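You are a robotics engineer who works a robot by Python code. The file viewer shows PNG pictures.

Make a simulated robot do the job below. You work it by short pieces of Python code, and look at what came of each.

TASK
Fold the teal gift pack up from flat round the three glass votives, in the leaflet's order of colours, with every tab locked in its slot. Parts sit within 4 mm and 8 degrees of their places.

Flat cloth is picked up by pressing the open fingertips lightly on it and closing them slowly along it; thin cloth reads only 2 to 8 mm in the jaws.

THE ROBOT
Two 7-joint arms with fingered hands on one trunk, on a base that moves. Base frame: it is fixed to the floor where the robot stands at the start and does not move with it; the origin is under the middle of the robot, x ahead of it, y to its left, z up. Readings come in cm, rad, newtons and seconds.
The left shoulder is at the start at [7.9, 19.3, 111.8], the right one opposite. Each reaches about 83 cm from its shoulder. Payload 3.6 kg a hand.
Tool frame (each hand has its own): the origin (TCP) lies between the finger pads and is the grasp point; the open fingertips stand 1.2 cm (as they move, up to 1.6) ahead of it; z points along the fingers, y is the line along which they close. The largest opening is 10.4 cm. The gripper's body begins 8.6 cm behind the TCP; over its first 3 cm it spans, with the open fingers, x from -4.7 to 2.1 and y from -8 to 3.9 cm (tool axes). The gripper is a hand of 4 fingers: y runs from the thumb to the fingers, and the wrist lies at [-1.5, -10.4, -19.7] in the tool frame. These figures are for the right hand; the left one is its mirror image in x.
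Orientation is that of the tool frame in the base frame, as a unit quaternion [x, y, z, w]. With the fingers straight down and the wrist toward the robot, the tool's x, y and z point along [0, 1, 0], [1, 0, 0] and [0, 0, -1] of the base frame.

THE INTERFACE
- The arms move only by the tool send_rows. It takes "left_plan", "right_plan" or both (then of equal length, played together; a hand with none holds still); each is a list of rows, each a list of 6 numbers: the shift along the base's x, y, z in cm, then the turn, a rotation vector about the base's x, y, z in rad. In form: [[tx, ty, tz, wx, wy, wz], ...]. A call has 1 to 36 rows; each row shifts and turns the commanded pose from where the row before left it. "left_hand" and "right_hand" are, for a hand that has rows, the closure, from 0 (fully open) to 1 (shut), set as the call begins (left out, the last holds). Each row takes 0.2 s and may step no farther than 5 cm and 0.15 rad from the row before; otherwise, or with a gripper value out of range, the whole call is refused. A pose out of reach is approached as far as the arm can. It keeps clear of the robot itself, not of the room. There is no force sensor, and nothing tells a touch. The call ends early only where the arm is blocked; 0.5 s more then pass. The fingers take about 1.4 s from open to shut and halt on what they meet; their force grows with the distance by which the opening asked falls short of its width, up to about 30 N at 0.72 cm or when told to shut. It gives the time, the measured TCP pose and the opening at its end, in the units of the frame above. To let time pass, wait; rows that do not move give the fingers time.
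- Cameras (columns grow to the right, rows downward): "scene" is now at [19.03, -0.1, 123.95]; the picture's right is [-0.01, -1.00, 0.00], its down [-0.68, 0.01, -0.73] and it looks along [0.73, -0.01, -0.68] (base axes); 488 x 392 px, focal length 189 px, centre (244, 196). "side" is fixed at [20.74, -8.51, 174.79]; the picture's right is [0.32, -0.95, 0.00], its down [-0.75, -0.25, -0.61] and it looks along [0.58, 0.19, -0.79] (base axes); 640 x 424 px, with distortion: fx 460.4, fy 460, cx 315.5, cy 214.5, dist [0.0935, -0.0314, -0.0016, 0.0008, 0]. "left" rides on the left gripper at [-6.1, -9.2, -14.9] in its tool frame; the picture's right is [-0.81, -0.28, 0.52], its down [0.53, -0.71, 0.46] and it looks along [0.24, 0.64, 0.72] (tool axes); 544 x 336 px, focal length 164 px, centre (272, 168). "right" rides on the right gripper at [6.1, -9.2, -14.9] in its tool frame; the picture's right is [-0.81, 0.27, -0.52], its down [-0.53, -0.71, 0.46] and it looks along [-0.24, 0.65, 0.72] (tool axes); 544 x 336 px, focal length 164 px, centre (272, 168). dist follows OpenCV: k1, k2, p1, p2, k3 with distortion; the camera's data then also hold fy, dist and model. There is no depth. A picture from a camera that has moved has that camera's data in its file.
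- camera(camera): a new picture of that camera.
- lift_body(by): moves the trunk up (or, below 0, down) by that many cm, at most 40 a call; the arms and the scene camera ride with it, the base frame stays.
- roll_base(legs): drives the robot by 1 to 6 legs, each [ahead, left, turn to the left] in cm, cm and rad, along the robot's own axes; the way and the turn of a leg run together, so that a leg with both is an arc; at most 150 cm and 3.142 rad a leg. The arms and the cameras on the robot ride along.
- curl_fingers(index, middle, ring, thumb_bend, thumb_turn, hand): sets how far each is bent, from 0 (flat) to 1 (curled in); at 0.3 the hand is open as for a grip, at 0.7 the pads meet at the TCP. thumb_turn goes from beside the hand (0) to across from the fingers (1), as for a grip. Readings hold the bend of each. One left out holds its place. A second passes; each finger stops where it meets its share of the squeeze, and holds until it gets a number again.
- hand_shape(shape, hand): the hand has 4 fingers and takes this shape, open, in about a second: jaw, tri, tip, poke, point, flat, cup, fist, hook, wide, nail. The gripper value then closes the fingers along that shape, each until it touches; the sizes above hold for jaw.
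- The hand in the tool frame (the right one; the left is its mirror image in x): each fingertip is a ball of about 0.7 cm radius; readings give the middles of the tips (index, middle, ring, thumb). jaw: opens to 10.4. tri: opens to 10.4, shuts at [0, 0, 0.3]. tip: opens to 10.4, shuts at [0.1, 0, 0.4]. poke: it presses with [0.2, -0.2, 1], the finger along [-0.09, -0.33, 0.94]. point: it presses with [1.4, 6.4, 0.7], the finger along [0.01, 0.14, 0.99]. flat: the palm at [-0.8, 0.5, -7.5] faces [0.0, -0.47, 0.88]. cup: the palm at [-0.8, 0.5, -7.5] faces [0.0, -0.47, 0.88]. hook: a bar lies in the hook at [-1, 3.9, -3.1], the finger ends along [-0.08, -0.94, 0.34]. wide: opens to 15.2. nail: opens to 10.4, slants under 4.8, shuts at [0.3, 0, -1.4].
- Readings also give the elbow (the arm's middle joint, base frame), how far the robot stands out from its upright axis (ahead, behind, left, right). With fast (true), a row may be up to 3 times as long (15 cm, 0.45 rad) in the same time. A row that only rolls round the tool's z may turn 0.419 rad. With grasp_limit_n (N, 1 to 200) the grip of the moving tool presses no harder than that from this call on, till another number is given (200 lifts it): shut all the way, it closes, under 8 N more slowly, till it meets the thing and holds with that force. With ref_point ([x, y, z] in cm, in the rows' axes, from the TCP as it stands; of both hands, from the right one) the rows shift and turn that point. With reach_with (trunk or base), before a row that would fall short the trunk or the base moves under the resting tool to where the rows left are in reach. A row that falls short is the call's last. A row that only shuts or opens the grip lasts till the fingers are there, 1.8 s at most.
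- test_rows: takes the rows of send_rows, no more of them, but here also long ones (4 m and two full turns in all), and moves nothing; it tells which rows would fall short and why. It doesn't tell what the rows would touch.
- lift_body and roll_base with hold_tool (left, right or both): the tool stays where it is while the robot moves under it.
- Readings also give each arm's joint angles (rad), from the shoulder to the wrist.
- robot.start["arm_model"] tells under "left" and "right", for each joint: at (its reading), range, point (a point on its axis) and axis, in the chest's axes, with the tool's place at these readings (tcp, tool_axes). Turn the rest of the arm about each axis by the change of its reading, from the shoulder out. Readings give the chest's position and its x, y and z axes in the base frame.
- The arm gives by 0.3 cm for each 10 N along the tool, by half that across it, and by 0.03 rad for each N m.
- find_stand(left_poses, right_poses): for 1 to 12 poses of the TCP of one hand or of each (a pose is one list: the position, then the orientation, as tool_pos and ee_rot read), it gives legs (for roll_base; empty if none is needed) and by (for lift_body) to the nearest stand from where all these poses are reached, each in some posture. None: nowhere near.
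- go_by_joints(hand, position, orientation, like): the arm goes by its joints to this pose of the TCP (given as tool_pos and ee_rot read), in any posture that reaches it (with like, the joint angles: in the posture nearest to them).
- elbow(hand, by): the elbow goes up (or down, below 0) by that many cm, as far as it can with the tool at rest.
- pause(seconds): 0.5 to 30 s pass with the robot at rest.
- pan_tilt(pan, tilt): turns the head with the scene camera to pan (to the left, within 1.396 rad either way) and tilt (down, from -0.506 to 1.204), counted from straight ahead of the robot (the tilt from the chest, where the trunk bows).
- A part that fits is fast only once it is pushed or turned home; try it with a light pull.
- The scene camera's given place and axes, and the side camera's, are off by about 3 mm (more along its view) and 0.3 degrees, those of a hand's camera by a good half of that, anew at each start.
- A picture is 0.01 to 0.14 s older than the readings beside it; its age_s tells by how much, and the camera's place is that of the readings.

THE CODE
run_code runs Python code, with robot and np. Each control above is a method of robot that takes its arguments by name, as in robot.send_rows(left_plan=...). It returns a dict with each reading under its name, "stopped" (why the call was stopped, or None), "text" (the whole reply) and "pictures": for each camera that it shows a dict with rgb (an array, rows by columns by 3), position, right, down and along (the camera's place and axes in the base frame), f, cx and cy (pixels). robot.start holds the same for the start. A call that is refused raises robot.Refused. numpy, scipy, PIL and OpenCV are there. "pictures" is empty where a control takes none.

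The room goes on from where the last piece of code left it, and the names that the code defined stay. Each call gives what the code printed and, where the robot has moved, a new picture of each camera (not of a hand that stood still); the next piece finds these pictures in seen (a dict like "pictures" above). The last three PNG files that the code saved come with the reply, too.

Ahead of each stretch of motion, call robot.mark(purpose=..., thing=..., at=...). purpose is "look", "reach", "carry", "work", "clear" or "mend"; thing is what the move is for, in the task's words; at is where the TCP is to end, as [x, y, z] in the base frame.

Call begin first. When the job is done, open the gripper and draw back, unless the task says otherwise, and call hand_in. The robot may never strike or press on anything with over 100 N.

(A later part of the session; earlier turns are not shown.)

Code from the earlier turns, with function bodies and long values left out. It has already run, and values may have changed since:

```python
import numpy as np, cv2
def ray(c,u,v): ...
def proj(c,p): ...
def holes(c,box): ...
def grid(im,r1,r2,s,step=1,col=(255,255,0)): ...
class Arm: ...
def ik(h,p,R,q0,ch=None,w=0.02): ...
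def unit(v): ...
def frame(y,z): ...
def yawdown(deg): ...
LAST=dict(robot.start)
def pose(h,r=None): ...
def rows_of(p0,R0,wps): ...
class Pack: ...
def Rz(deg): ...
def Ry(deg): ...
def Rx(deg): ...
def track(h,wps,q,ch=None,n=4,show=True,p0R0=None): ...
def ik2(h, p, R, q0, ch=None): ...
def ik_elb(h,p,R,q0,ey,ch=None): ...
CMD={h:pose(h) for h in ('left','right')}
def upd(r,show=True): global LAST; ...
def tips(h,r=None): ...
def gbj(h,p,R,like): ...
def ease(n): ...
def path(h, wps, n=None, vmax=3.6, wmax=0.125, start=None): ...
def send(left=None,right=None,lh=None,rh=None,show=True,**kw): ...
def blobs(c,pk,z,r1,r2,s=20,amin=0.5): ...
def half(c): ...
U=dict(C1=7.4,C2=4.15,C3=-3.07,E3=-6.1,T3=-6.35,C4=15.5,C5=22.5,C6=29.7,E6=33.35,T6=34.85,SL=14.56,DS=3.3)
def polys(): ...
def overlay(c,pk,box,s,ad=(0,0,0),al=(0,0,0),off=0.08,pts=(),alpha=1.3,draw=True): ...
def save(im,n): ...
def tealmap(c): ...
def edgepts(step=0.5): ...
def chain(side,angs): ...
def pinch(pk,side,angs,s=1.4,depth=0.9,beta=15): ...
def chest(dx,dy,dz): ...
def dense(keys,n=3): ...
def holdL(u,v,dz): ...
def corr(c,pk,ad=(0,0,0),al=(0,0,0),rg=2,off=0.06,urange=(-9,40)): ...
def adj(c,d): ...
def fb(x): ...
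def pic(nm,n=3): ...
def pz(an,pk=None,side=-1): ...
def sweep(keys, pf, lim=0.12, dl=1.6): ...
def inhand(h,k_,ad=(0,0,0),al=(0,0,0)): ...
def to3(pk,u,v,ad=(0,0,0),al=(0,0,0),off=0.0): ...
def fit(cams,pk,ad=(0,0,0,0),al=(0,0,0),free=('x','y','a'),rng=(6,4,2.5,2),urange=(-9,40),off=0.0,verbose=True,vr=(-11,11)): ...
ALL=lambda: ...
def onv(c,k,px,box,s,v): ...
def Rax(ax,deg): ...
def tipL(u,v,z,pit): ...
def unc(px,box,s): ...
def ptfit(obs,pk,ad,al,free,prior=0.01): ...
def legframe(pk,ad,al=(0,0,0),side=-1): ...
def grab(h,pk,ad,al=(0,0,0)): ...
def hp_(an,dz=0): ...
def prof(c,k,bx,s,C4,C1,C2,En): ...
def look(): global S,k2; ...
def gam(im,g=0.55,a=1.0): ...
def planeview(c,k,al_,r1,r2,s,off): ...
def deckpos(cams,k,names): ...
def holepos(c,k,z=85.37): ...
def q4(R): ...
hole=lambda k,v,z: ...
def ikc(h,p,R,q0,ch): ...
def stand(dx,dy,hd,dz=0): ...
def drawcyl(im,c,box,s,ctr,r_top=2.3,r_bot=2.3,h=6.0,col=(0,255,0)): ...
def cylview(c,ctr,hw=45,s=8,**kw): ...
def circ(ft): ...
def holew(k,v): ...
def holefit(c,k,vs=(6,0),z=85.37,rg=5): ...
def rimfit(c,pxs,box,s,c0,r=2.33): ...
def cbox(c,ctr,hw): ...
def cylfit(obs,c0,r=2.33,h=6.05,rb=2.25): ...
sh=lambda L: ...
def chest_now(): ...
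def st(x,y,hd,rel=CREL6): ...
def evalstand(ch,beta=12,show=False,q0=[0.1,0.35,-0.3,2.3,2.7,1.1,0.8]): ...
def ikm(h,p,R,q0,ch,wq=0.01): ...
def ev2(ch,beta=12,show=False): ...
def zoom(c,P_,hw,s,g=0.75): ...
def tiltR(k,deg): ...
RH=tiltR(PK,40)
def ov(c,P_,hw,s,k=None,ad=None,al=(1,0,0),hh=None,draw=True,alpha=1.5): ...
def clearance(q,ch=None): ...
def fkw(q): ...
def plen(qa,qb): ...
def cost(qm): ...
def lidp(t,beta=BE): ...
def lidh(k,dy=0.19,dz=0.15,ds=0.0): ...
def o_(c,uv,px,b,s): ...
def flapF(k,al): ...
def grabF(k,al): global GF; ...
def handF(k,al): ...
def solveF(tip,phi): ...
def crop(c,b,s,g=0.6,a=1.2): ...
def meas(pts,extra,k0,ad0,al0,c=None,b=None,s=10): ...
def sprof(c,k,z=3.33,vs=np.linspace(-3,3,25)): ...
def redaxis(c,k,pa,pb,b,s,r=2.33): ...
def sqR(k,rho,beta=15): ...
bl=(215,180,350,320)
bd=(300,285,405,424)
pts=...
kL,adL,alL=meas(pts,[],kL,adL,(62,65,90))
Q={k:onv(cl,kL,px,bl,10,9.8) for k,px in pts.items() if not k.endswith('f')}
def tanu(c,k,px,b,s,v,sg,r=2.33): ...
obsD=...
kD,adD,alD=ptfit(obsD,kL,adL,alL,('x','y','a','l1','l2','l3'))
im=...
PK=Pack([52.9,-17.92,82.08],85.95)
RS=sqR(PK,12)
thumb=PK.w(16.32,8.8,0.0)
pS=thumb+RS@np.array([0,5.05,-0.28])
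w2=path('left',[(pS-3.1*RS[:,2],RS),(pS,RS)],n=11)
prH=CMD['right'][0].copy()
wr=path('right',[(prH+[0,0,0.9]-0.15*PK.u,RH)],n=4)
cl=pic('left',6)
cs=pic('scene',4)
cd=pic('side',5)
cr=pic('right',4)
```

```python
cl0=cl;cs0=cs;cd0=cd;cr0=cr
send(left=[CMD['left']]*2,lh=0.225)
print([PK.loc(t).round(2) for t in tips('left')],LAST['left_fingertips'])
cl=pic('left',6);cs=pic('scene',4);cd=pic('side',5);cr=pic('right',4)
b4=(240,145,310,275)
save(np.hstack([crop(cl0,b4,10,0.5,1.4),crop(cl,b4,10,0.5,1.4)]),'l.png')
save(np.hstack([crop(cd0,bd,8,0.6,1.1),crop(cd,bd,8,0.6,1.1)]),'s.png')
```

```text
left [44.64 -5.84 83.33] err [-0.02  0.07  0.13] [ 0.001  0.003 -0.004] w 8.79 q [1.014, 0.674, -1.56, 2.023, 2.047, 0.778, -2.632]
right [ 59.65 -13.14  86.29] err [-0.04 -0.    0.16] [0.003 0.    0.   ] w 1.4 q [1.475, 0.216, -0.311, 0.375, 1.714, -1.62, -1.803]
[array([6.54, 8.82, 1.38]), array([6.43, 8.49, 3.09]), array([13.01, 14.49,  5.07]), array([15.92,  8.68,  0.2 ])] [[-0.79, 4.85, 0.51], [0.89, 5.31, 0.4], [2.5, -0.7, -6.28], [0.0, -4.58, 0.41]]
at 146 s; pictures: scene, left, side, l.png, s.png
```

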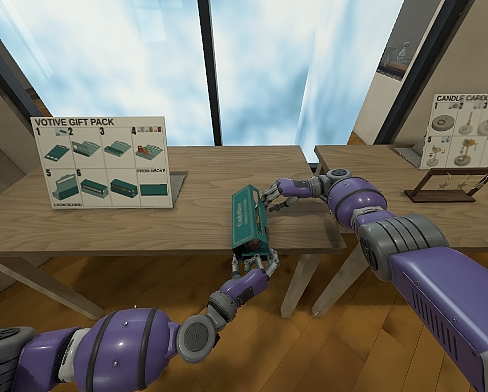

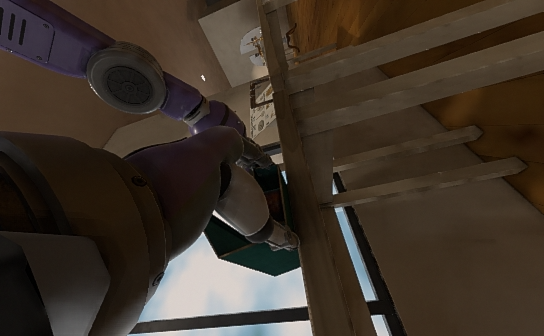

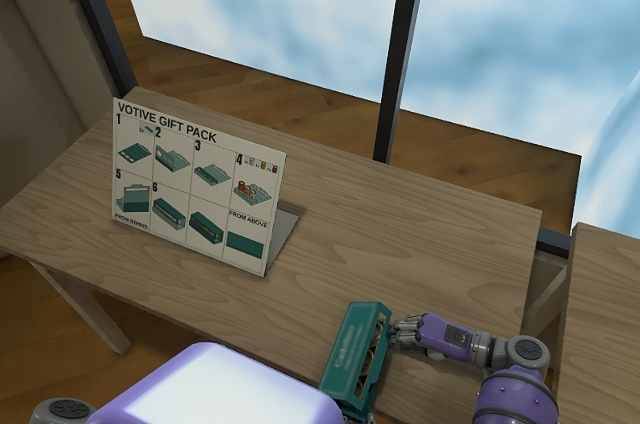

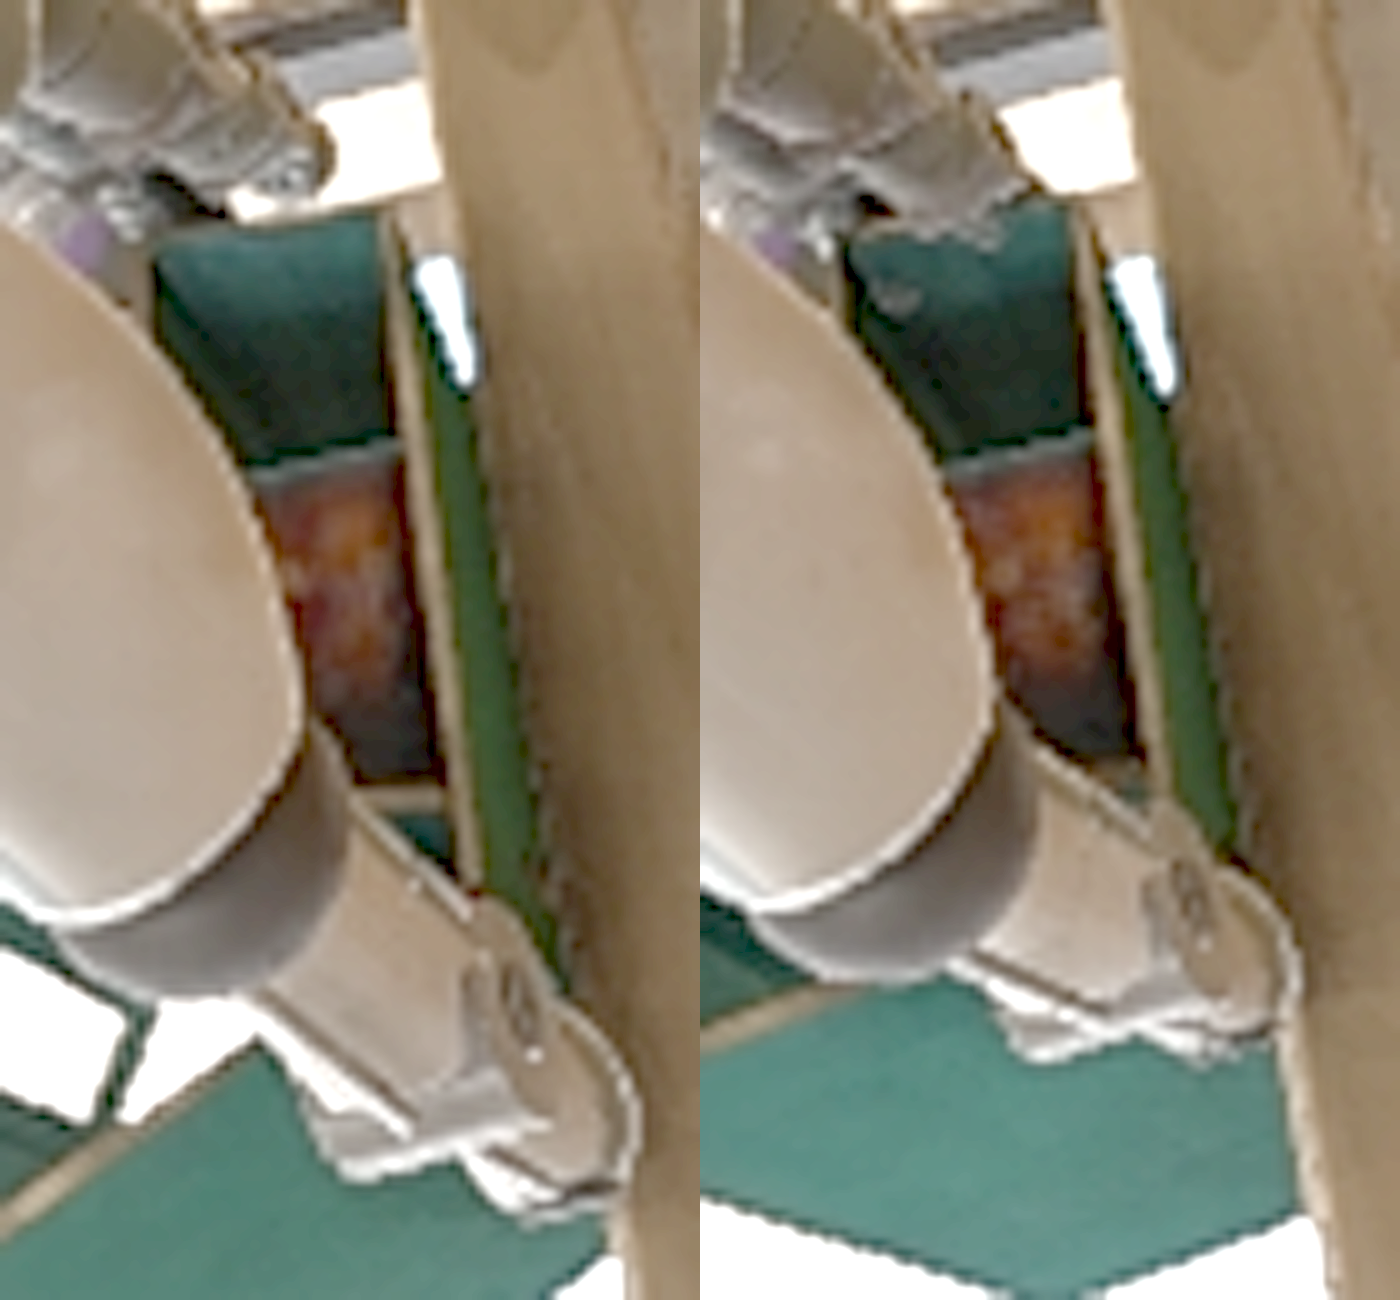

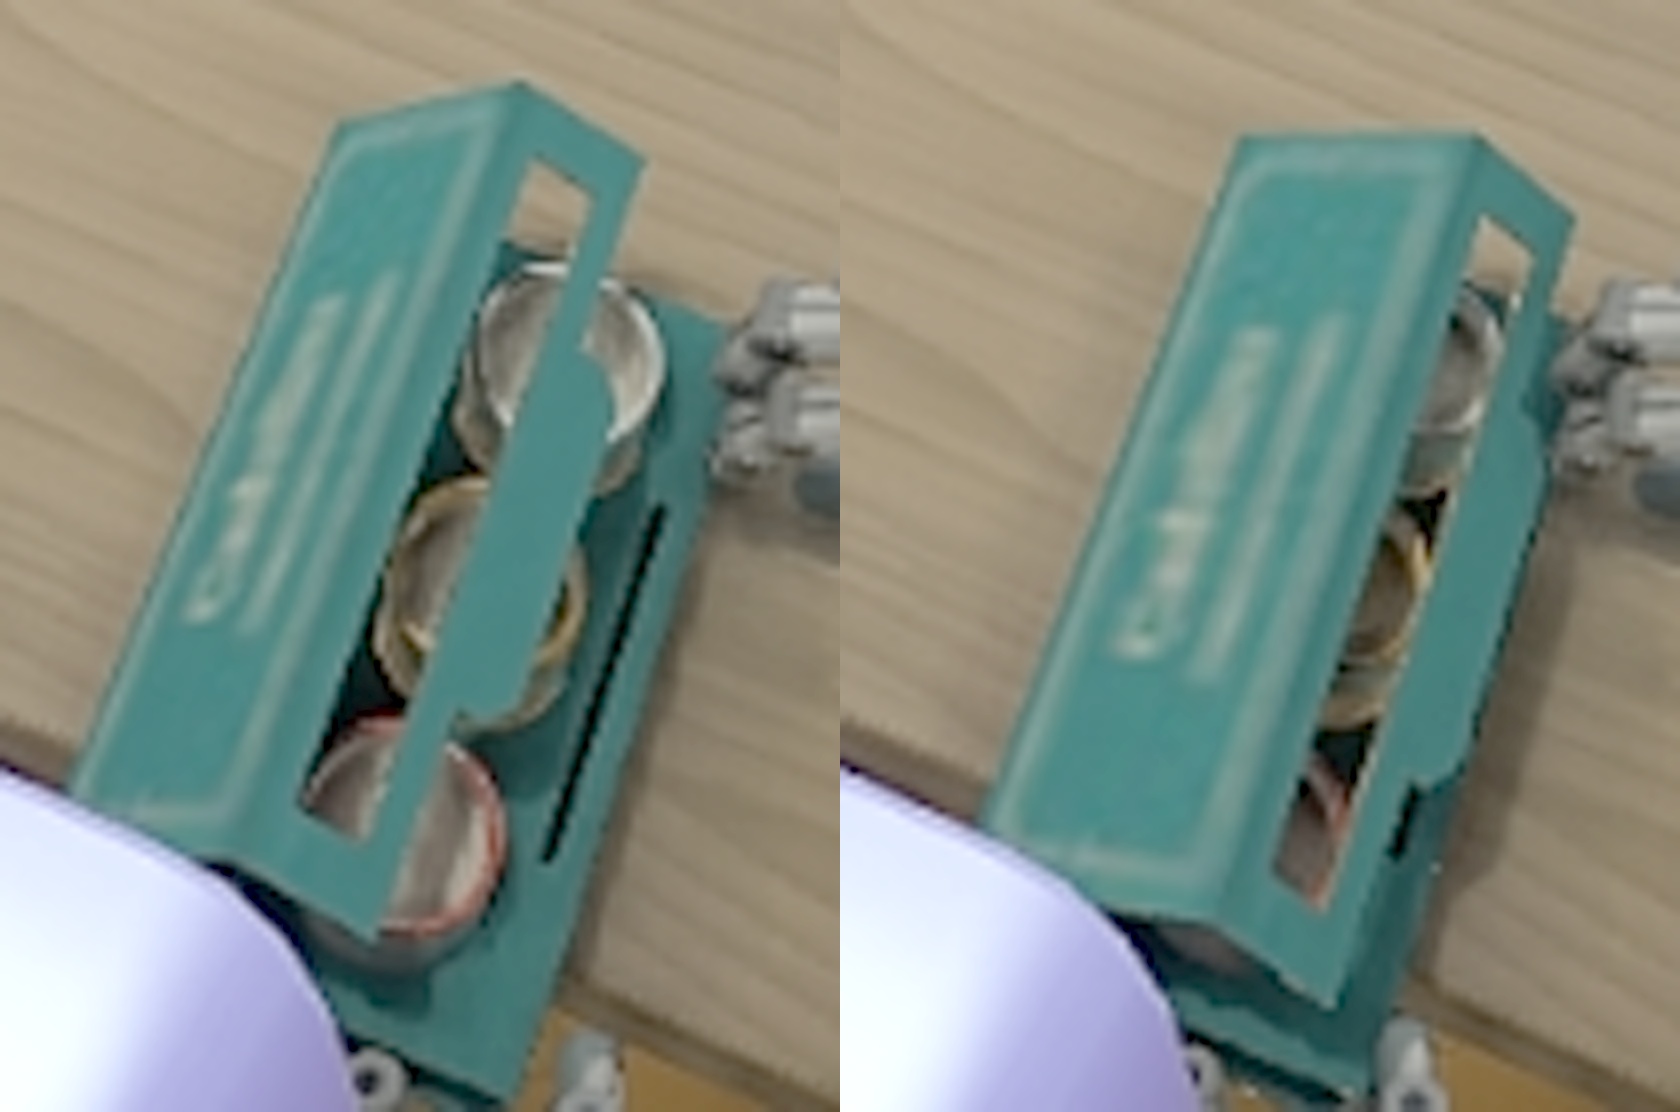

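```python
send(left=[CMD['left']],lh=0.15)
print([PK.loc(t).round(2) for t in tips('left')],LAST['left_fingertips'])
cl=pic('left',6);cs=pic('scene',4);cd=pic('side',6);cr=pic('right',6)
save(np.hstack([crop(cl0,b4,10,0.5,1.4),crop(cl,b4,10,0.5,1.4)]),'l.png')
save(np.hstack([crop(cd0,bd,9,0.6,1.1),crop(cd,bd,9,0.6,1.1)]),'s.png')
save(ov(cr,PK.w(10,0,5),100,7,k=PK,ad=adL,al=alL,alpha=1.8,hh=90),'r.png')
```

```text
left [44.65 -5.85 83.31] err [-0.01  0.06  0.11] [-0.001 -0.    -0.005] w 9.0 q [1.014, 0.674, -1.56, 2.019, 2.042, 0.777, -2.627]
right [ 59.66 -13.14  86.28] err [-0.03 -0.    0.15] [0.003 0.    0.   ] w 1.4 q [1.475, 0.216, -0.311, 0.375, 1.714, -1.62, -1.803]
[array([6.  , 8.94, 1.37]), array([6.27, 8.42, 3.09]), array([13.08, 14.22,  4.9 ]), array([16.17,  8.79,  0.13])] [[-0.92, 5.37, 0.42], [0.89, 5.46, 0.47], [2.46, -0.8, -5.99], [-0.02, -4.84, 0.28]]
at 146 s; pictures: scene, side, l.png, s.png, r.png
```

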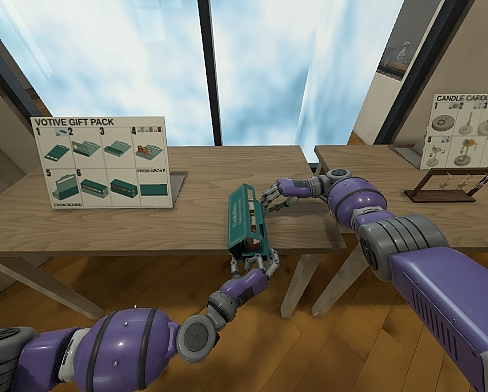

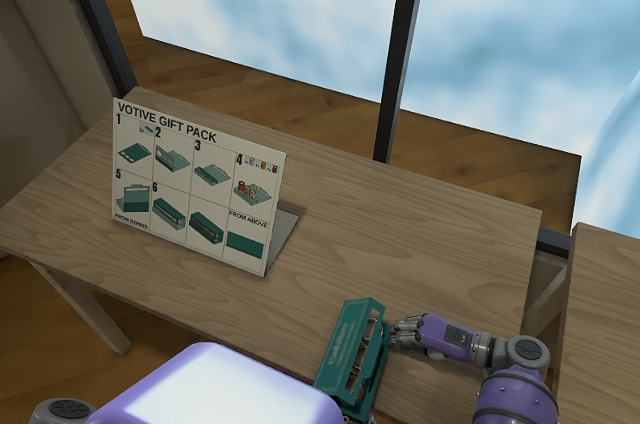

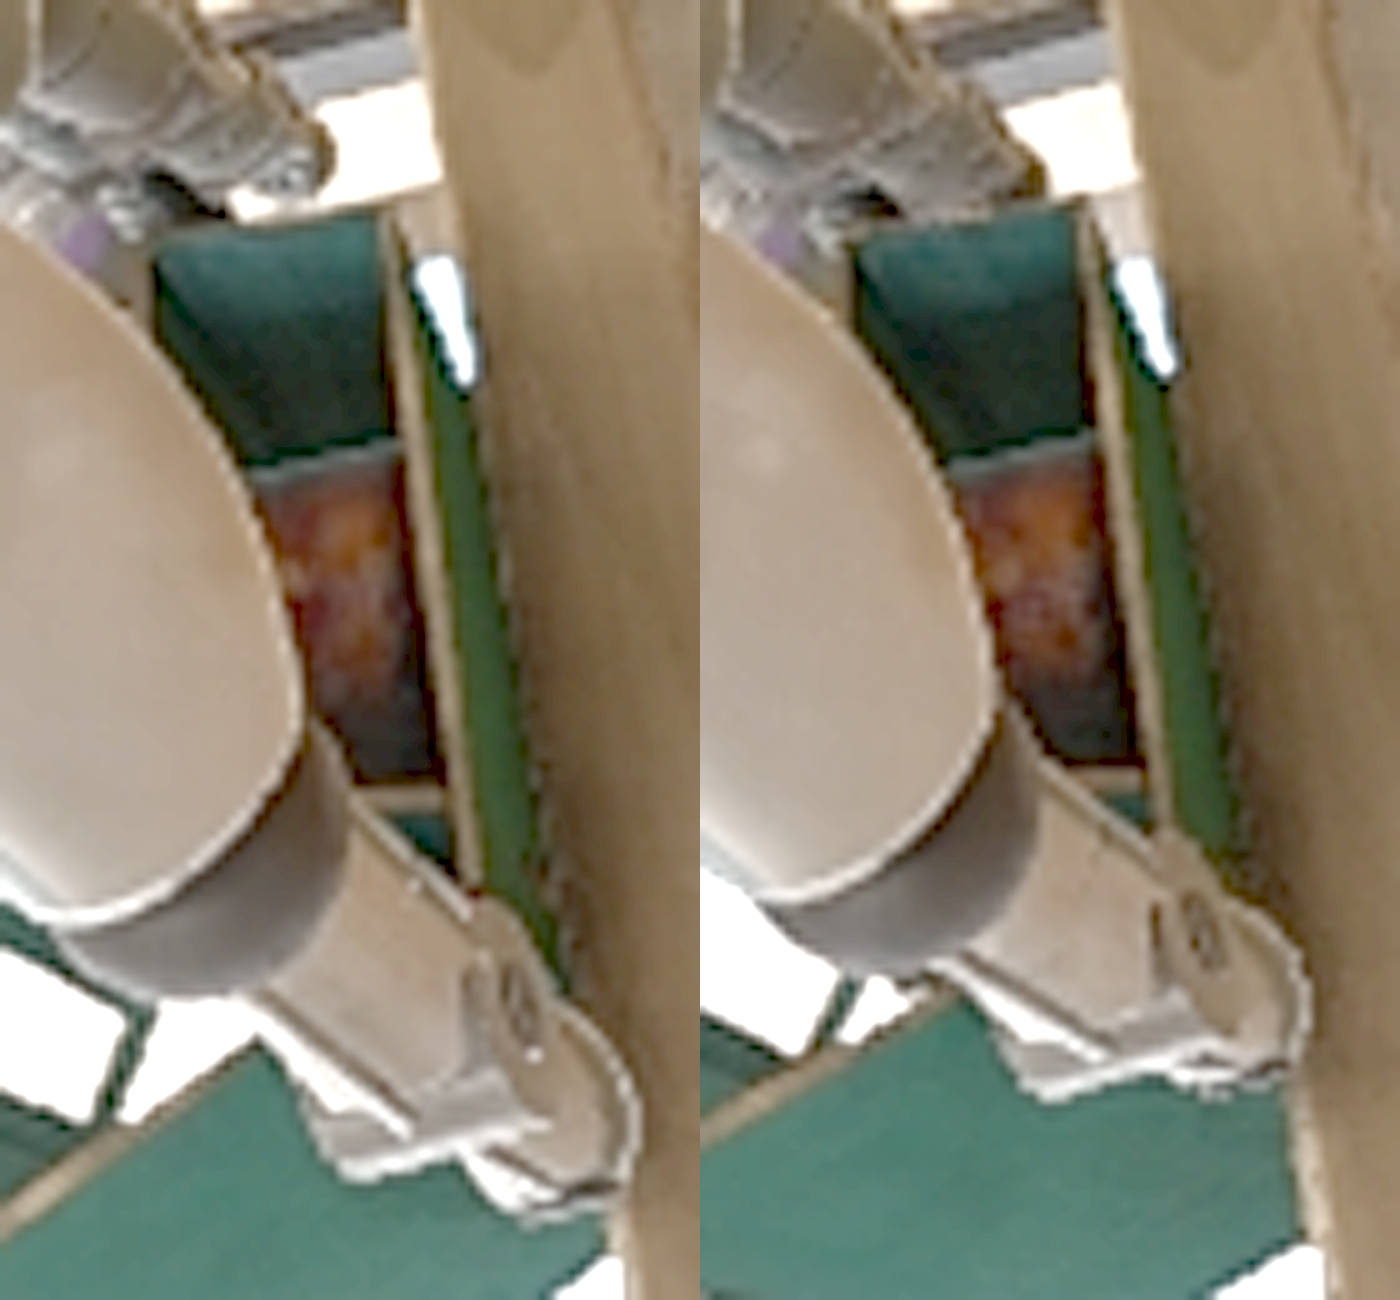

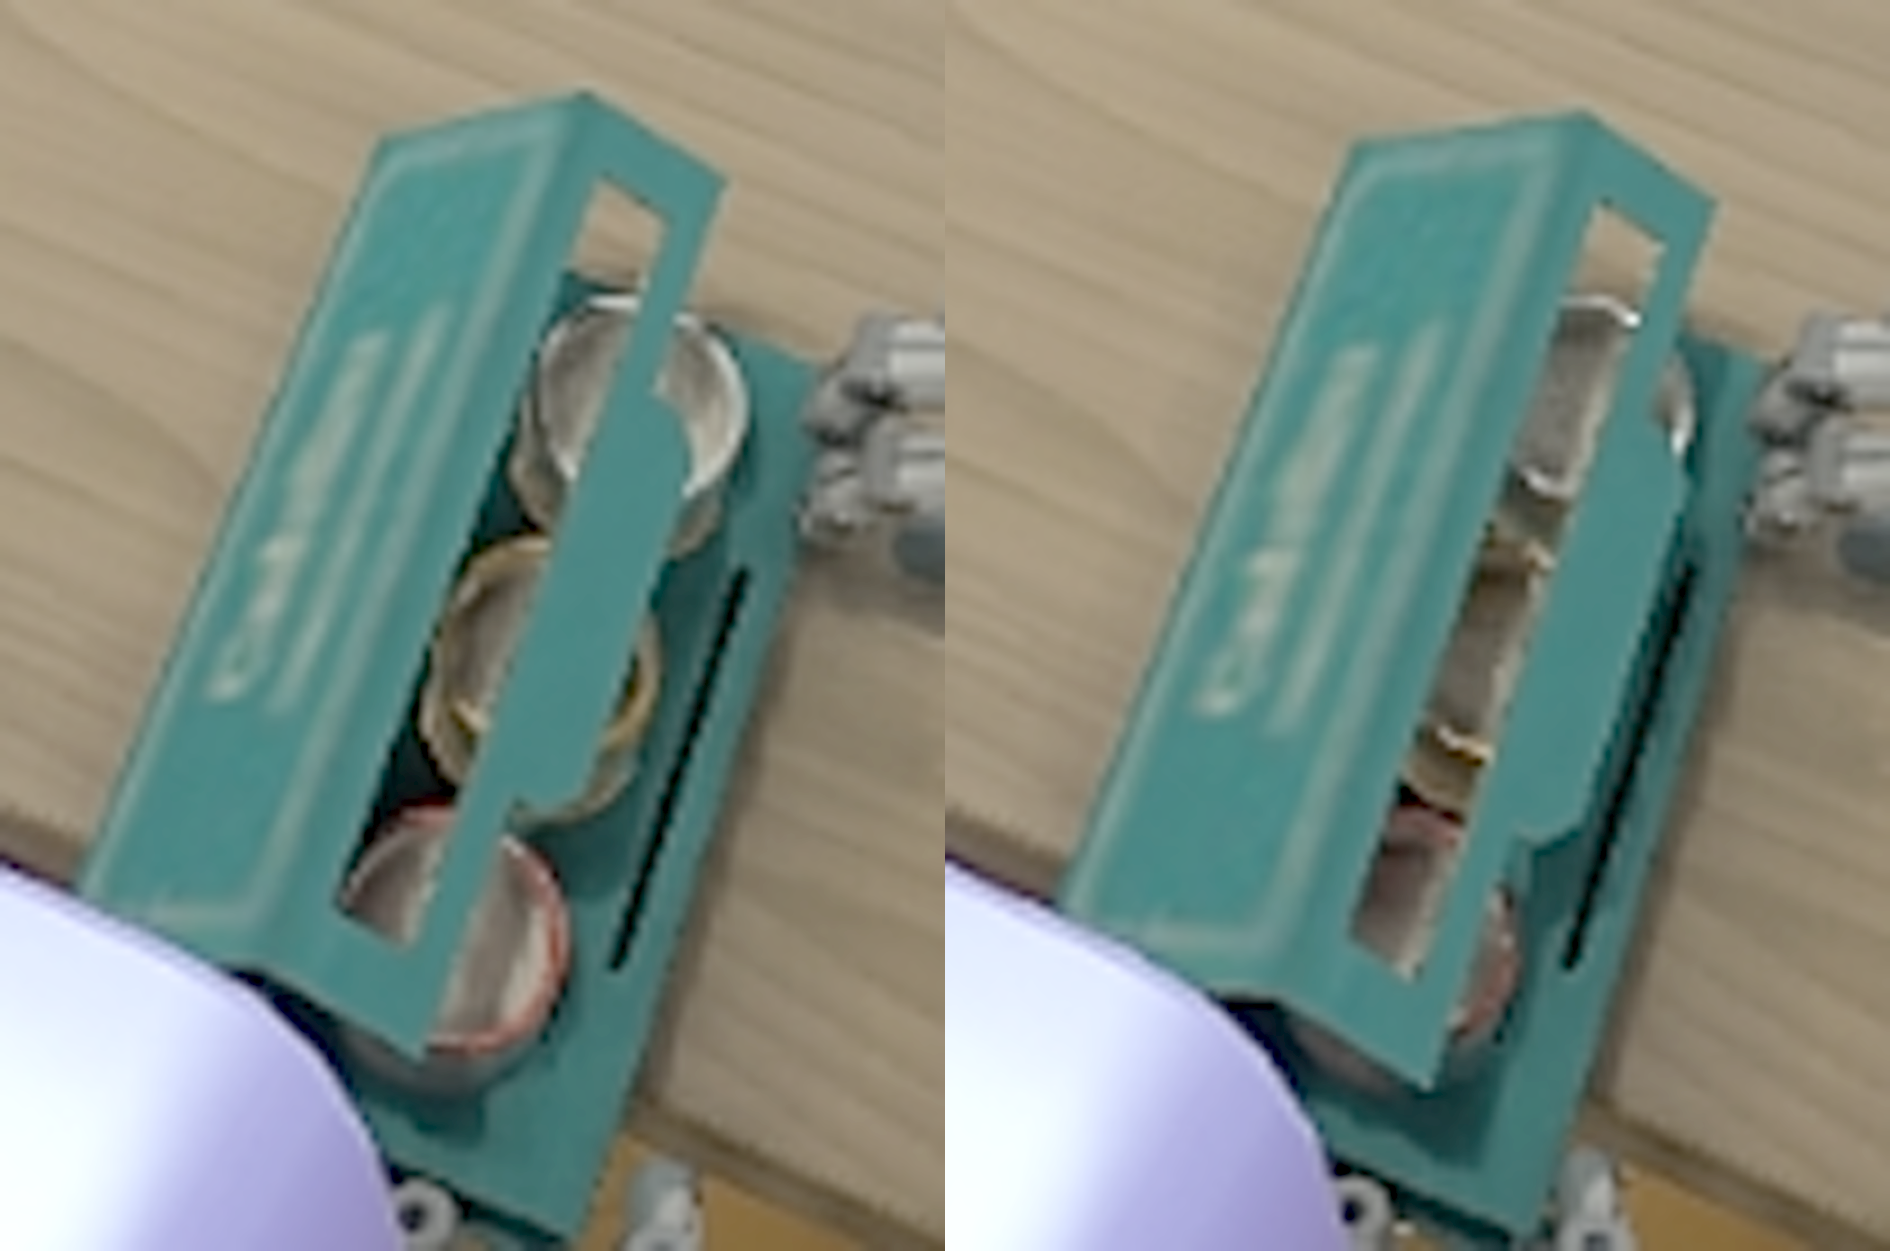

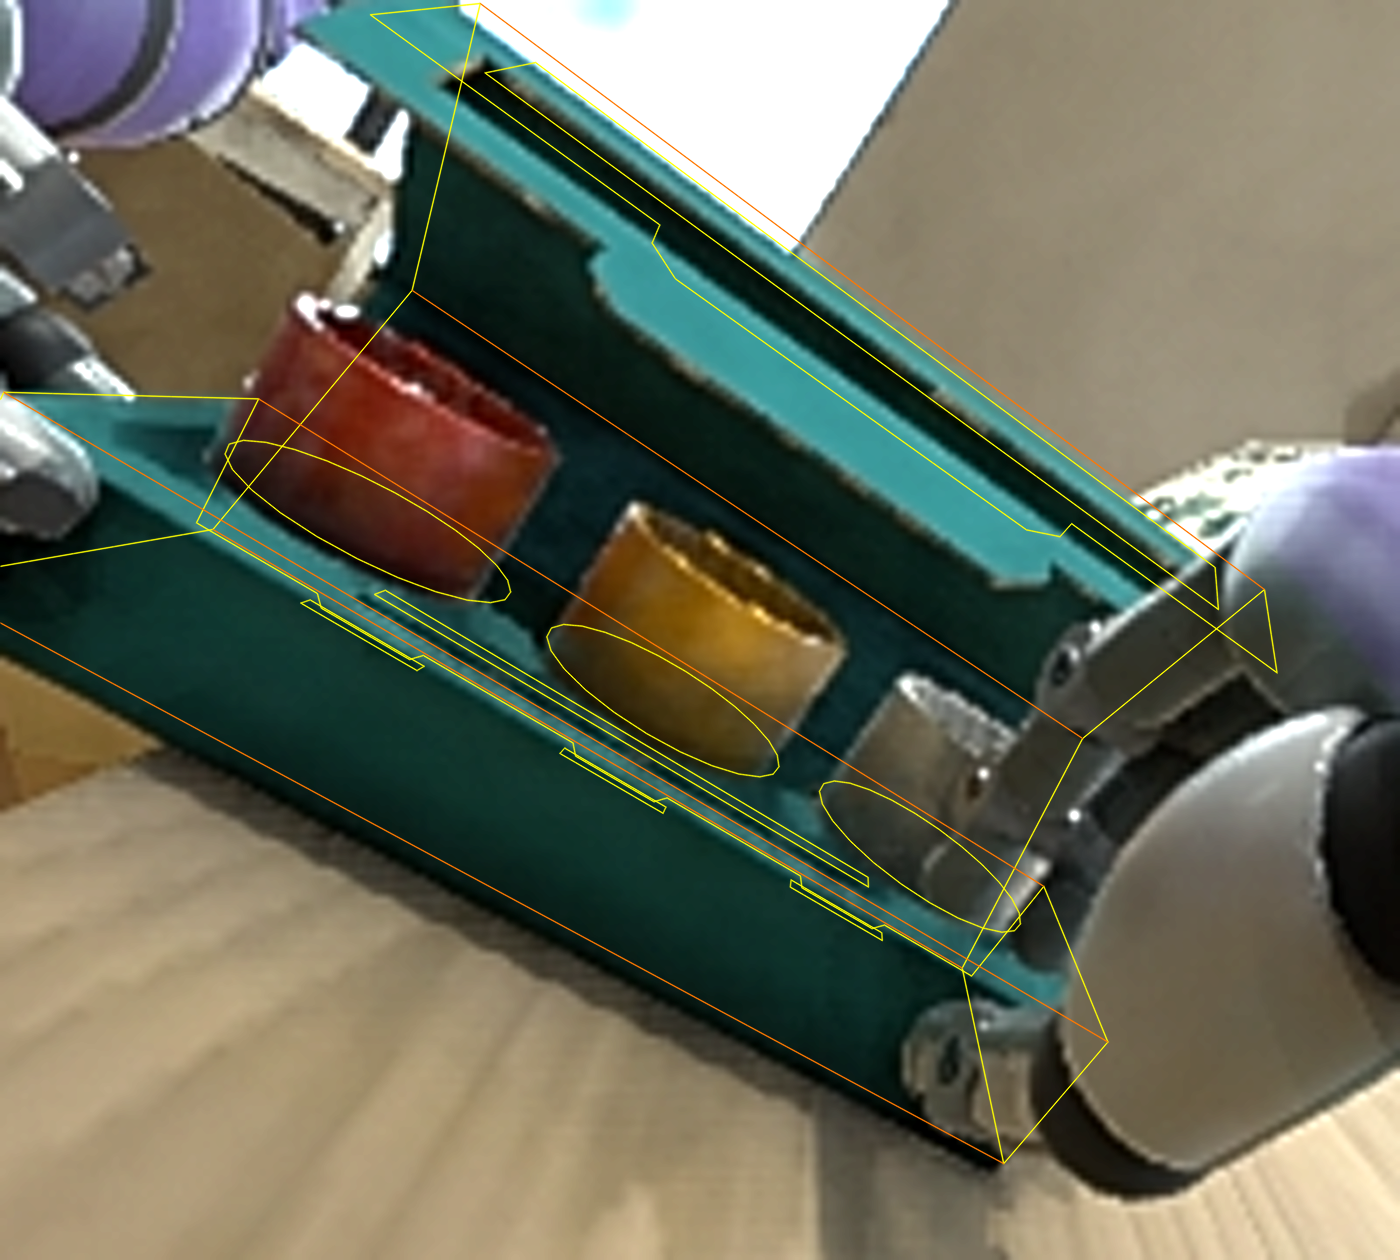

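```python
obsD=[o_(cd,uv,(px[0]-945,px[1]),bd,9) for uv,px in [((22.5,-9.8),(1352,147)),((29.7,-9.8),(1586,109)),((33.35,-9.8),(1717,203)),((33.35,9.8),(1432,1087)),((3.3,4.6),(1571,970)),((3.3,-4.6),(1688,568))]]
kD2,adD,alD=ptfit(obsD,kD,adL,(70,63,77),('x','y','a','l1','l2','l3'))
print('tab tip',kD2.loc(to3(kD2,U['T6'],0,adD,alD)).round(2))
print([kD2.loc(t).round(2) for t in tips('right')],[kD2.loc(t).round(2) for t in tips('left')])
b5=(370,312,410,356)
im=overlay(cd,kD2,b5,22,adD,alD,0.0,alpha=1.6)
for t in tips('right')[[0,1,3]]:
    q=(proj(half(cd),t)+0.5-b5[:2])*22-0.5;cv2.circle(im,(int(q[0]),int(q[1])),int(0.7*460/((t-cd['position'])@cd['along'])*22),(255,0,255),1)
save(np.hstack([im,crop(cd,b5,22,0.6,1.1)]),'s.png')
```

```text
{'x': 52.91, 'y': -17.99, 'a': 86.89, 'l1': 71.18, 'l2': 62.2, 'l3': 76.33} [ 0.2 -0.2 -0.2  0.3 -0.  -0.4 -0.   0.5 -0.3 -0.1  0.4 -0.2]
tab tip [8.34 0.   9.31]
[array([ 6.52, -5.62,  4.68]), array([ 6.55, -7.43,  4.85]), array([ 1.06, -8.88,  7.99]), array([ 4.3 , -6.33,  3.08])] [array([6.21, 8.85, 1.35]), array([6.47, 8.33, 3.06]), array([13.38, 14.02,  4.88]), array([16.38,  8.54,  0.11])]
at 146 s; pictures: s.png
```

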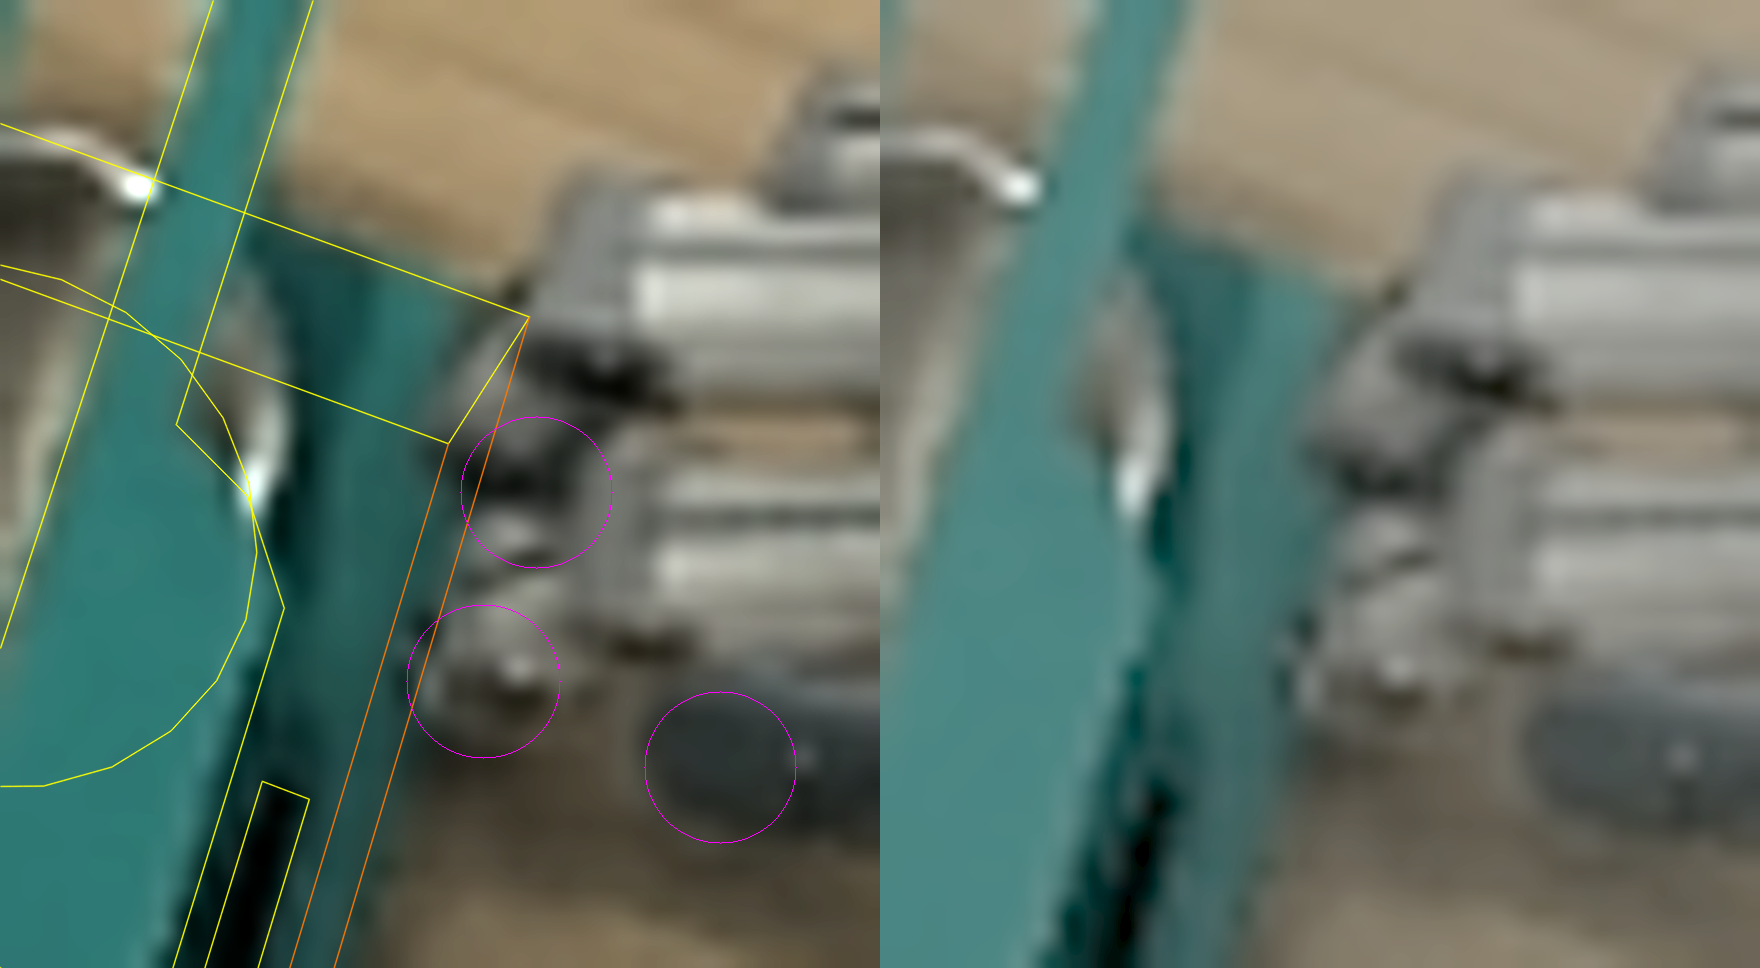

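```python
PK=Pack([52.91,-17.99,82.06],86.9)
RN=tiltR(PK,46);IDX=np.array([0.88,1.64,0.43])
def nud(u,v,z=4.28): return (PK.w(u,v,z)-RN@IDX,RN)
wr=path('right',[nud(7.5,-5.95,4.45),nud(8.0,-6.0)],n=4)+[nud(8.25,-6.0),nud(8.42,-6.0),nud(8.48,-6.0)]
allw=wr+[nud(7.5,-5),nud(7.5,-1),nud(8.48,0),nud(7.5,1),nud(7.5,5),nud(8.48,6)]
print(robot.test_rows(right_plan=rows_of(*CMD['right'],allw))['text'][:200])
cd0=cd;cr0=cr;cl0=cl
robot.mark(purpose='mend',thing='white votive (centre it in the pack)',at=wr[-1][0].tolist())
send(right=wr,rh=0.82)
print([PK.loc(t).round(2) for t in tips('right')])
cd=pic('side',6);cr=pic('right',4);cl=pic('left',4)
b5=(350,305,400,365)
save(np.hstack([crop(cd0,b5,16,0.6,1.1),crop(cd,b5,16,0.6,1.1)]),'s.png')
save(ov(cr,PK.w(9,-3,5),70,9,k=PK,ad=adL,al=alD,alpha=1.8,hh=60,draw=False),'r.png')
```

```text
right hand would fall short: row 2, 3 (row 2: the arm is stretched; short by 0.5 cm and 0.052 rad; another posture of the arm reaches the last pose; with reach_with the robot looks for a place from wh
left [44.74 -5.96 83.26] err [ 0.08 -0.05  0.06] [-0.001  0.001 -0.008] w 8.95 q [1.016, 0.675, -1.559, 2.025, 2.044, 0.775, -2.628]
right [ 59.73 -13.19  86.17] err [-0.43 -1.85  0.71] [-0.083  0.005 -0.019] w 1.92 q [1.571, 0.187, -0.367, 0.164, 1.759, -1.646, -1.918]
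[array([ 6.58, -5.65,  4.86]), array([ 6.69, -7.53,  4.94]), array([ 0.97, -8.98,  7.85]), array([ 4.06, -6.5 ,  2.74])]
at 147 s; pictures: scene, right, side, s.png, r.png
```

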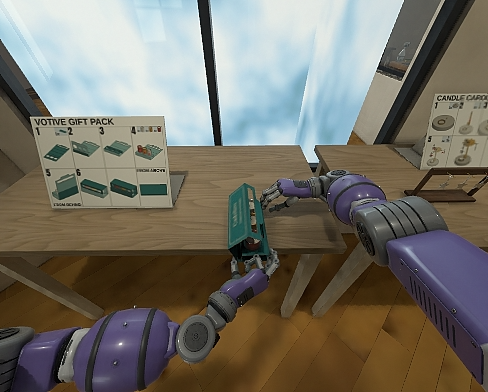

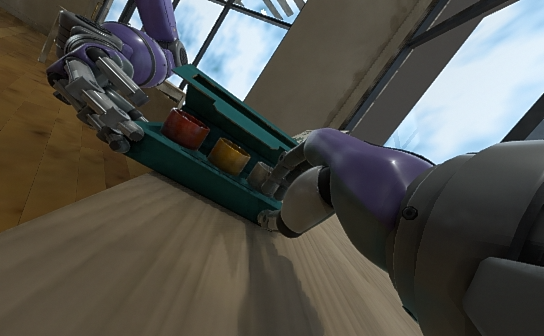

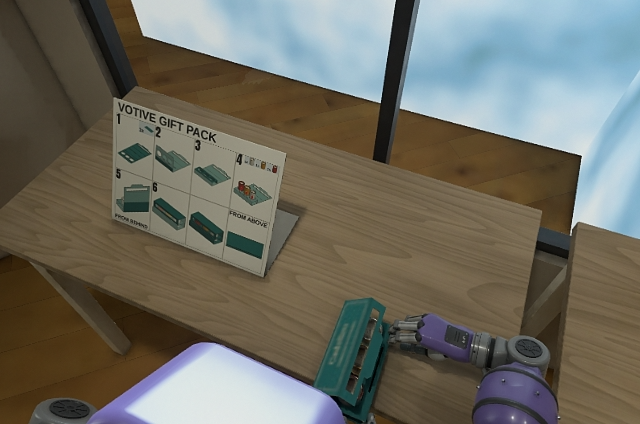

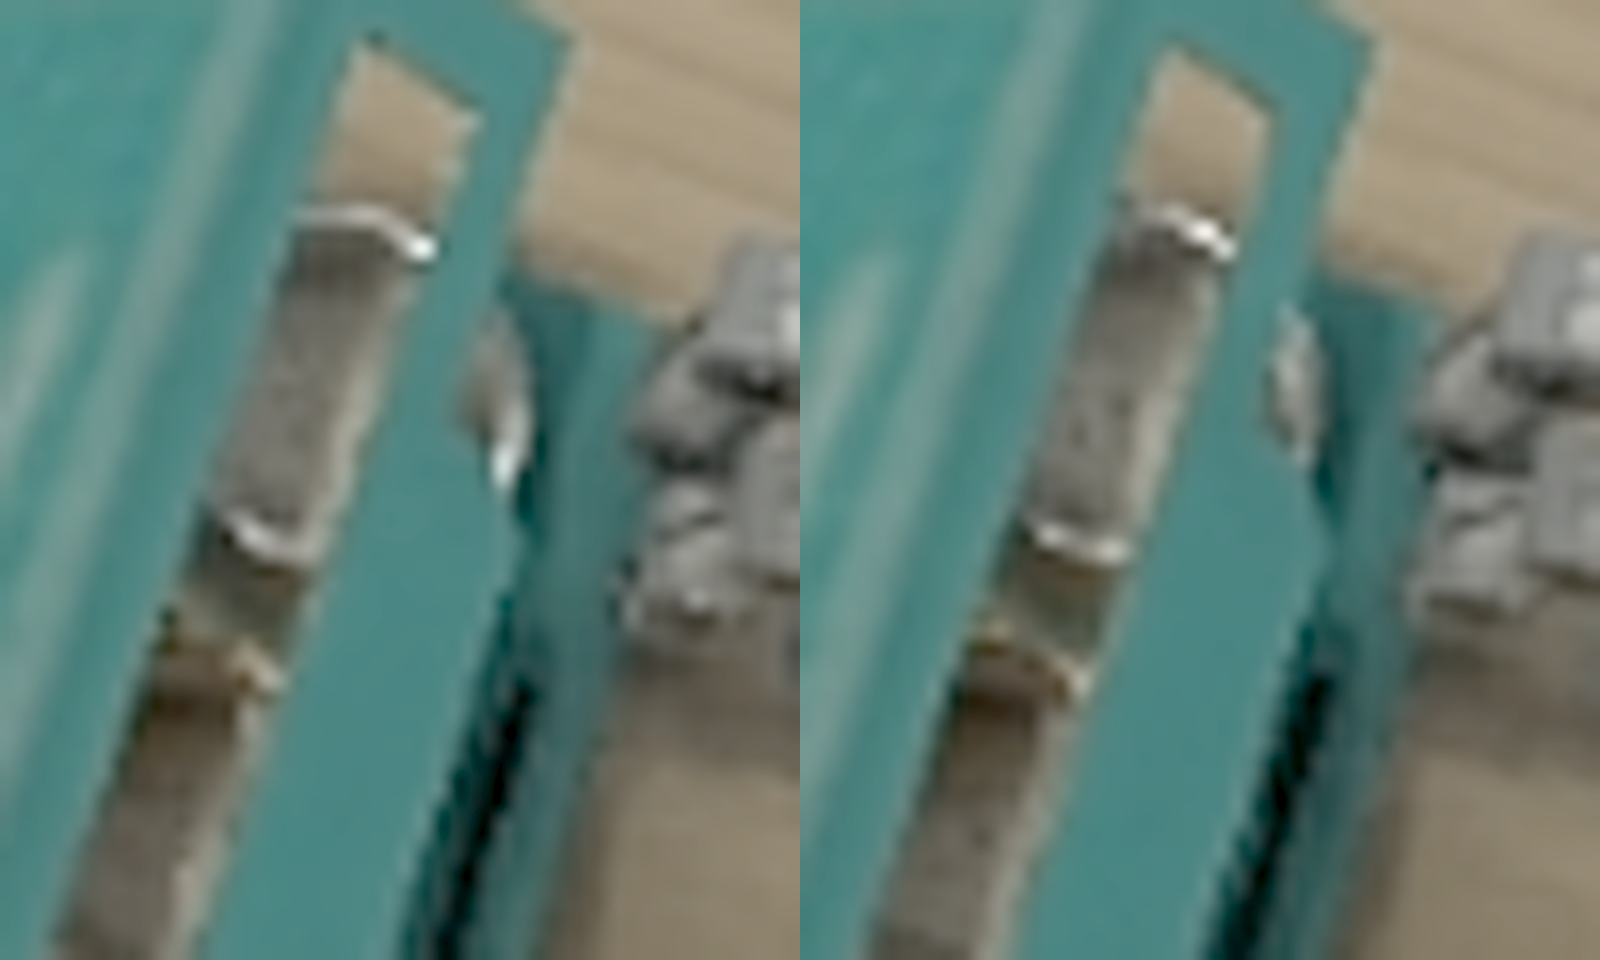

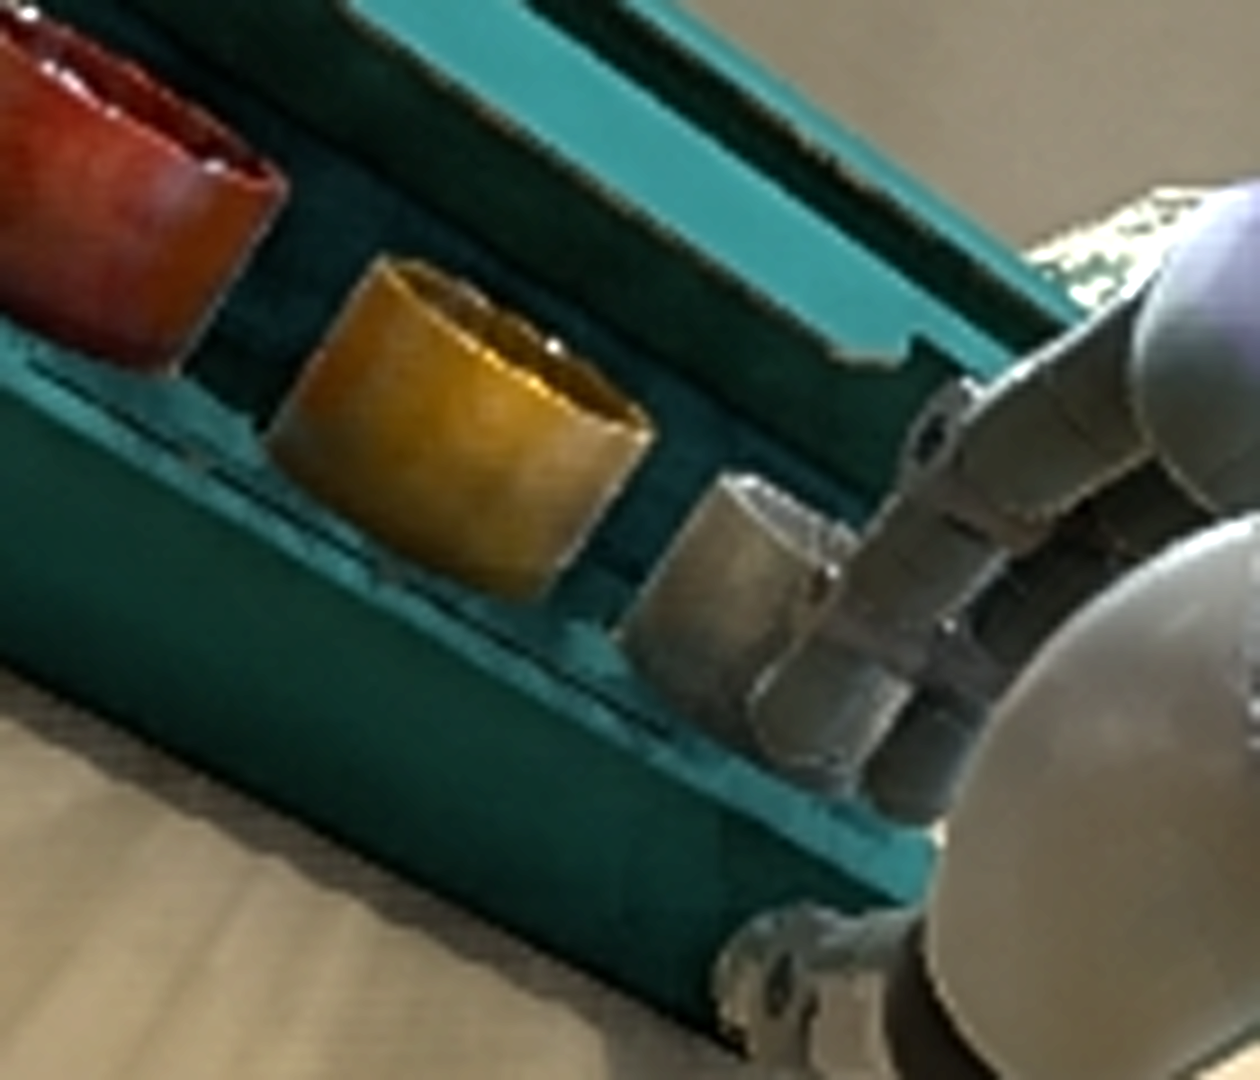

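```python
p,R=pose('right');CMD['right']=(p-np.array([0.0,0.0,0.08]),R)
def nud(u,v,z=4.28,yaw=-18):
    R_=Rz(yaw)@tiltR(PK,46);return (PK.w(u,v,z)-R_@IDX,R_)
wr=path('right',[nud(7.4,-5.9,4.5,-14),nud(8.0,-6.0)],n=5)+[nud(8.25,-6.0),nud(8.42,-6.0),nud(8.48,-6.0)]
allw=wr+[nud(7.5,-5),nud(7.5,-1,yaw=-12),nud(8.48,0,yaw=-12),nud(7.5,1,yaw=-12),nud(7.5,5,yaw=-6),nud(8.48,6,yaw=-6)]
t=robot.test_rows(right_plan=rows_of(*CMD['right'],allw))['text'];print(t[:300])
if t.startswith('every'):
    cd0=cd;cr0=cr;cl0=cl
    send(right=wr)
    print([PK.loc(t).round(2) for t in tips('right')])
    cd=pic('side',6);cr=pic('right',4);cl=pic('left',4)
    save(np.hstack([crop(cd0,b5,16,0.6,1.1),crop(cd,b5,16,0.6,1.1)]),'s.png')
    save(ov(cr,PK.w(9,-3,5),70,9,k=PK,ad=adL,al=alD,alpha=1.8,hh=60,draw=False),'r.png')
```

```text
every row is in reach
right fingertips at the last pose, as now bent (base frame): [[47.3, -9.1, 86.5], [49.1, -9.3, 86.6], [49.7, -15.5, 89.0], [47.8, -11.6, 84.2]]
left [44.78 -5.92 83.25] err [ 0.12 -0.01  0.05] [-0.001 -0.    -0.005] w 9.02 q [1.012, 0.674, -1.56, 2.016, 2.037, 0.775, -2.62]
right [ 59.73 -11.43  85.67] err [0.07 0.09 0.21] [ 0.     0.004 -0.001] w 1.92 q [1.077, 0.283, -0.229, 1.011, 1.799, -1.257, -1.527]
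[array([ 8.48, -5.99,  4.48]), array([ 8.03, -7.82,  4.56]), array([ 1.91, -7.48,  6.99]), array([ 5.99, -6.11,  2.16])]
at 149 s; pictures: scene, right, side, s.png, r.png
```

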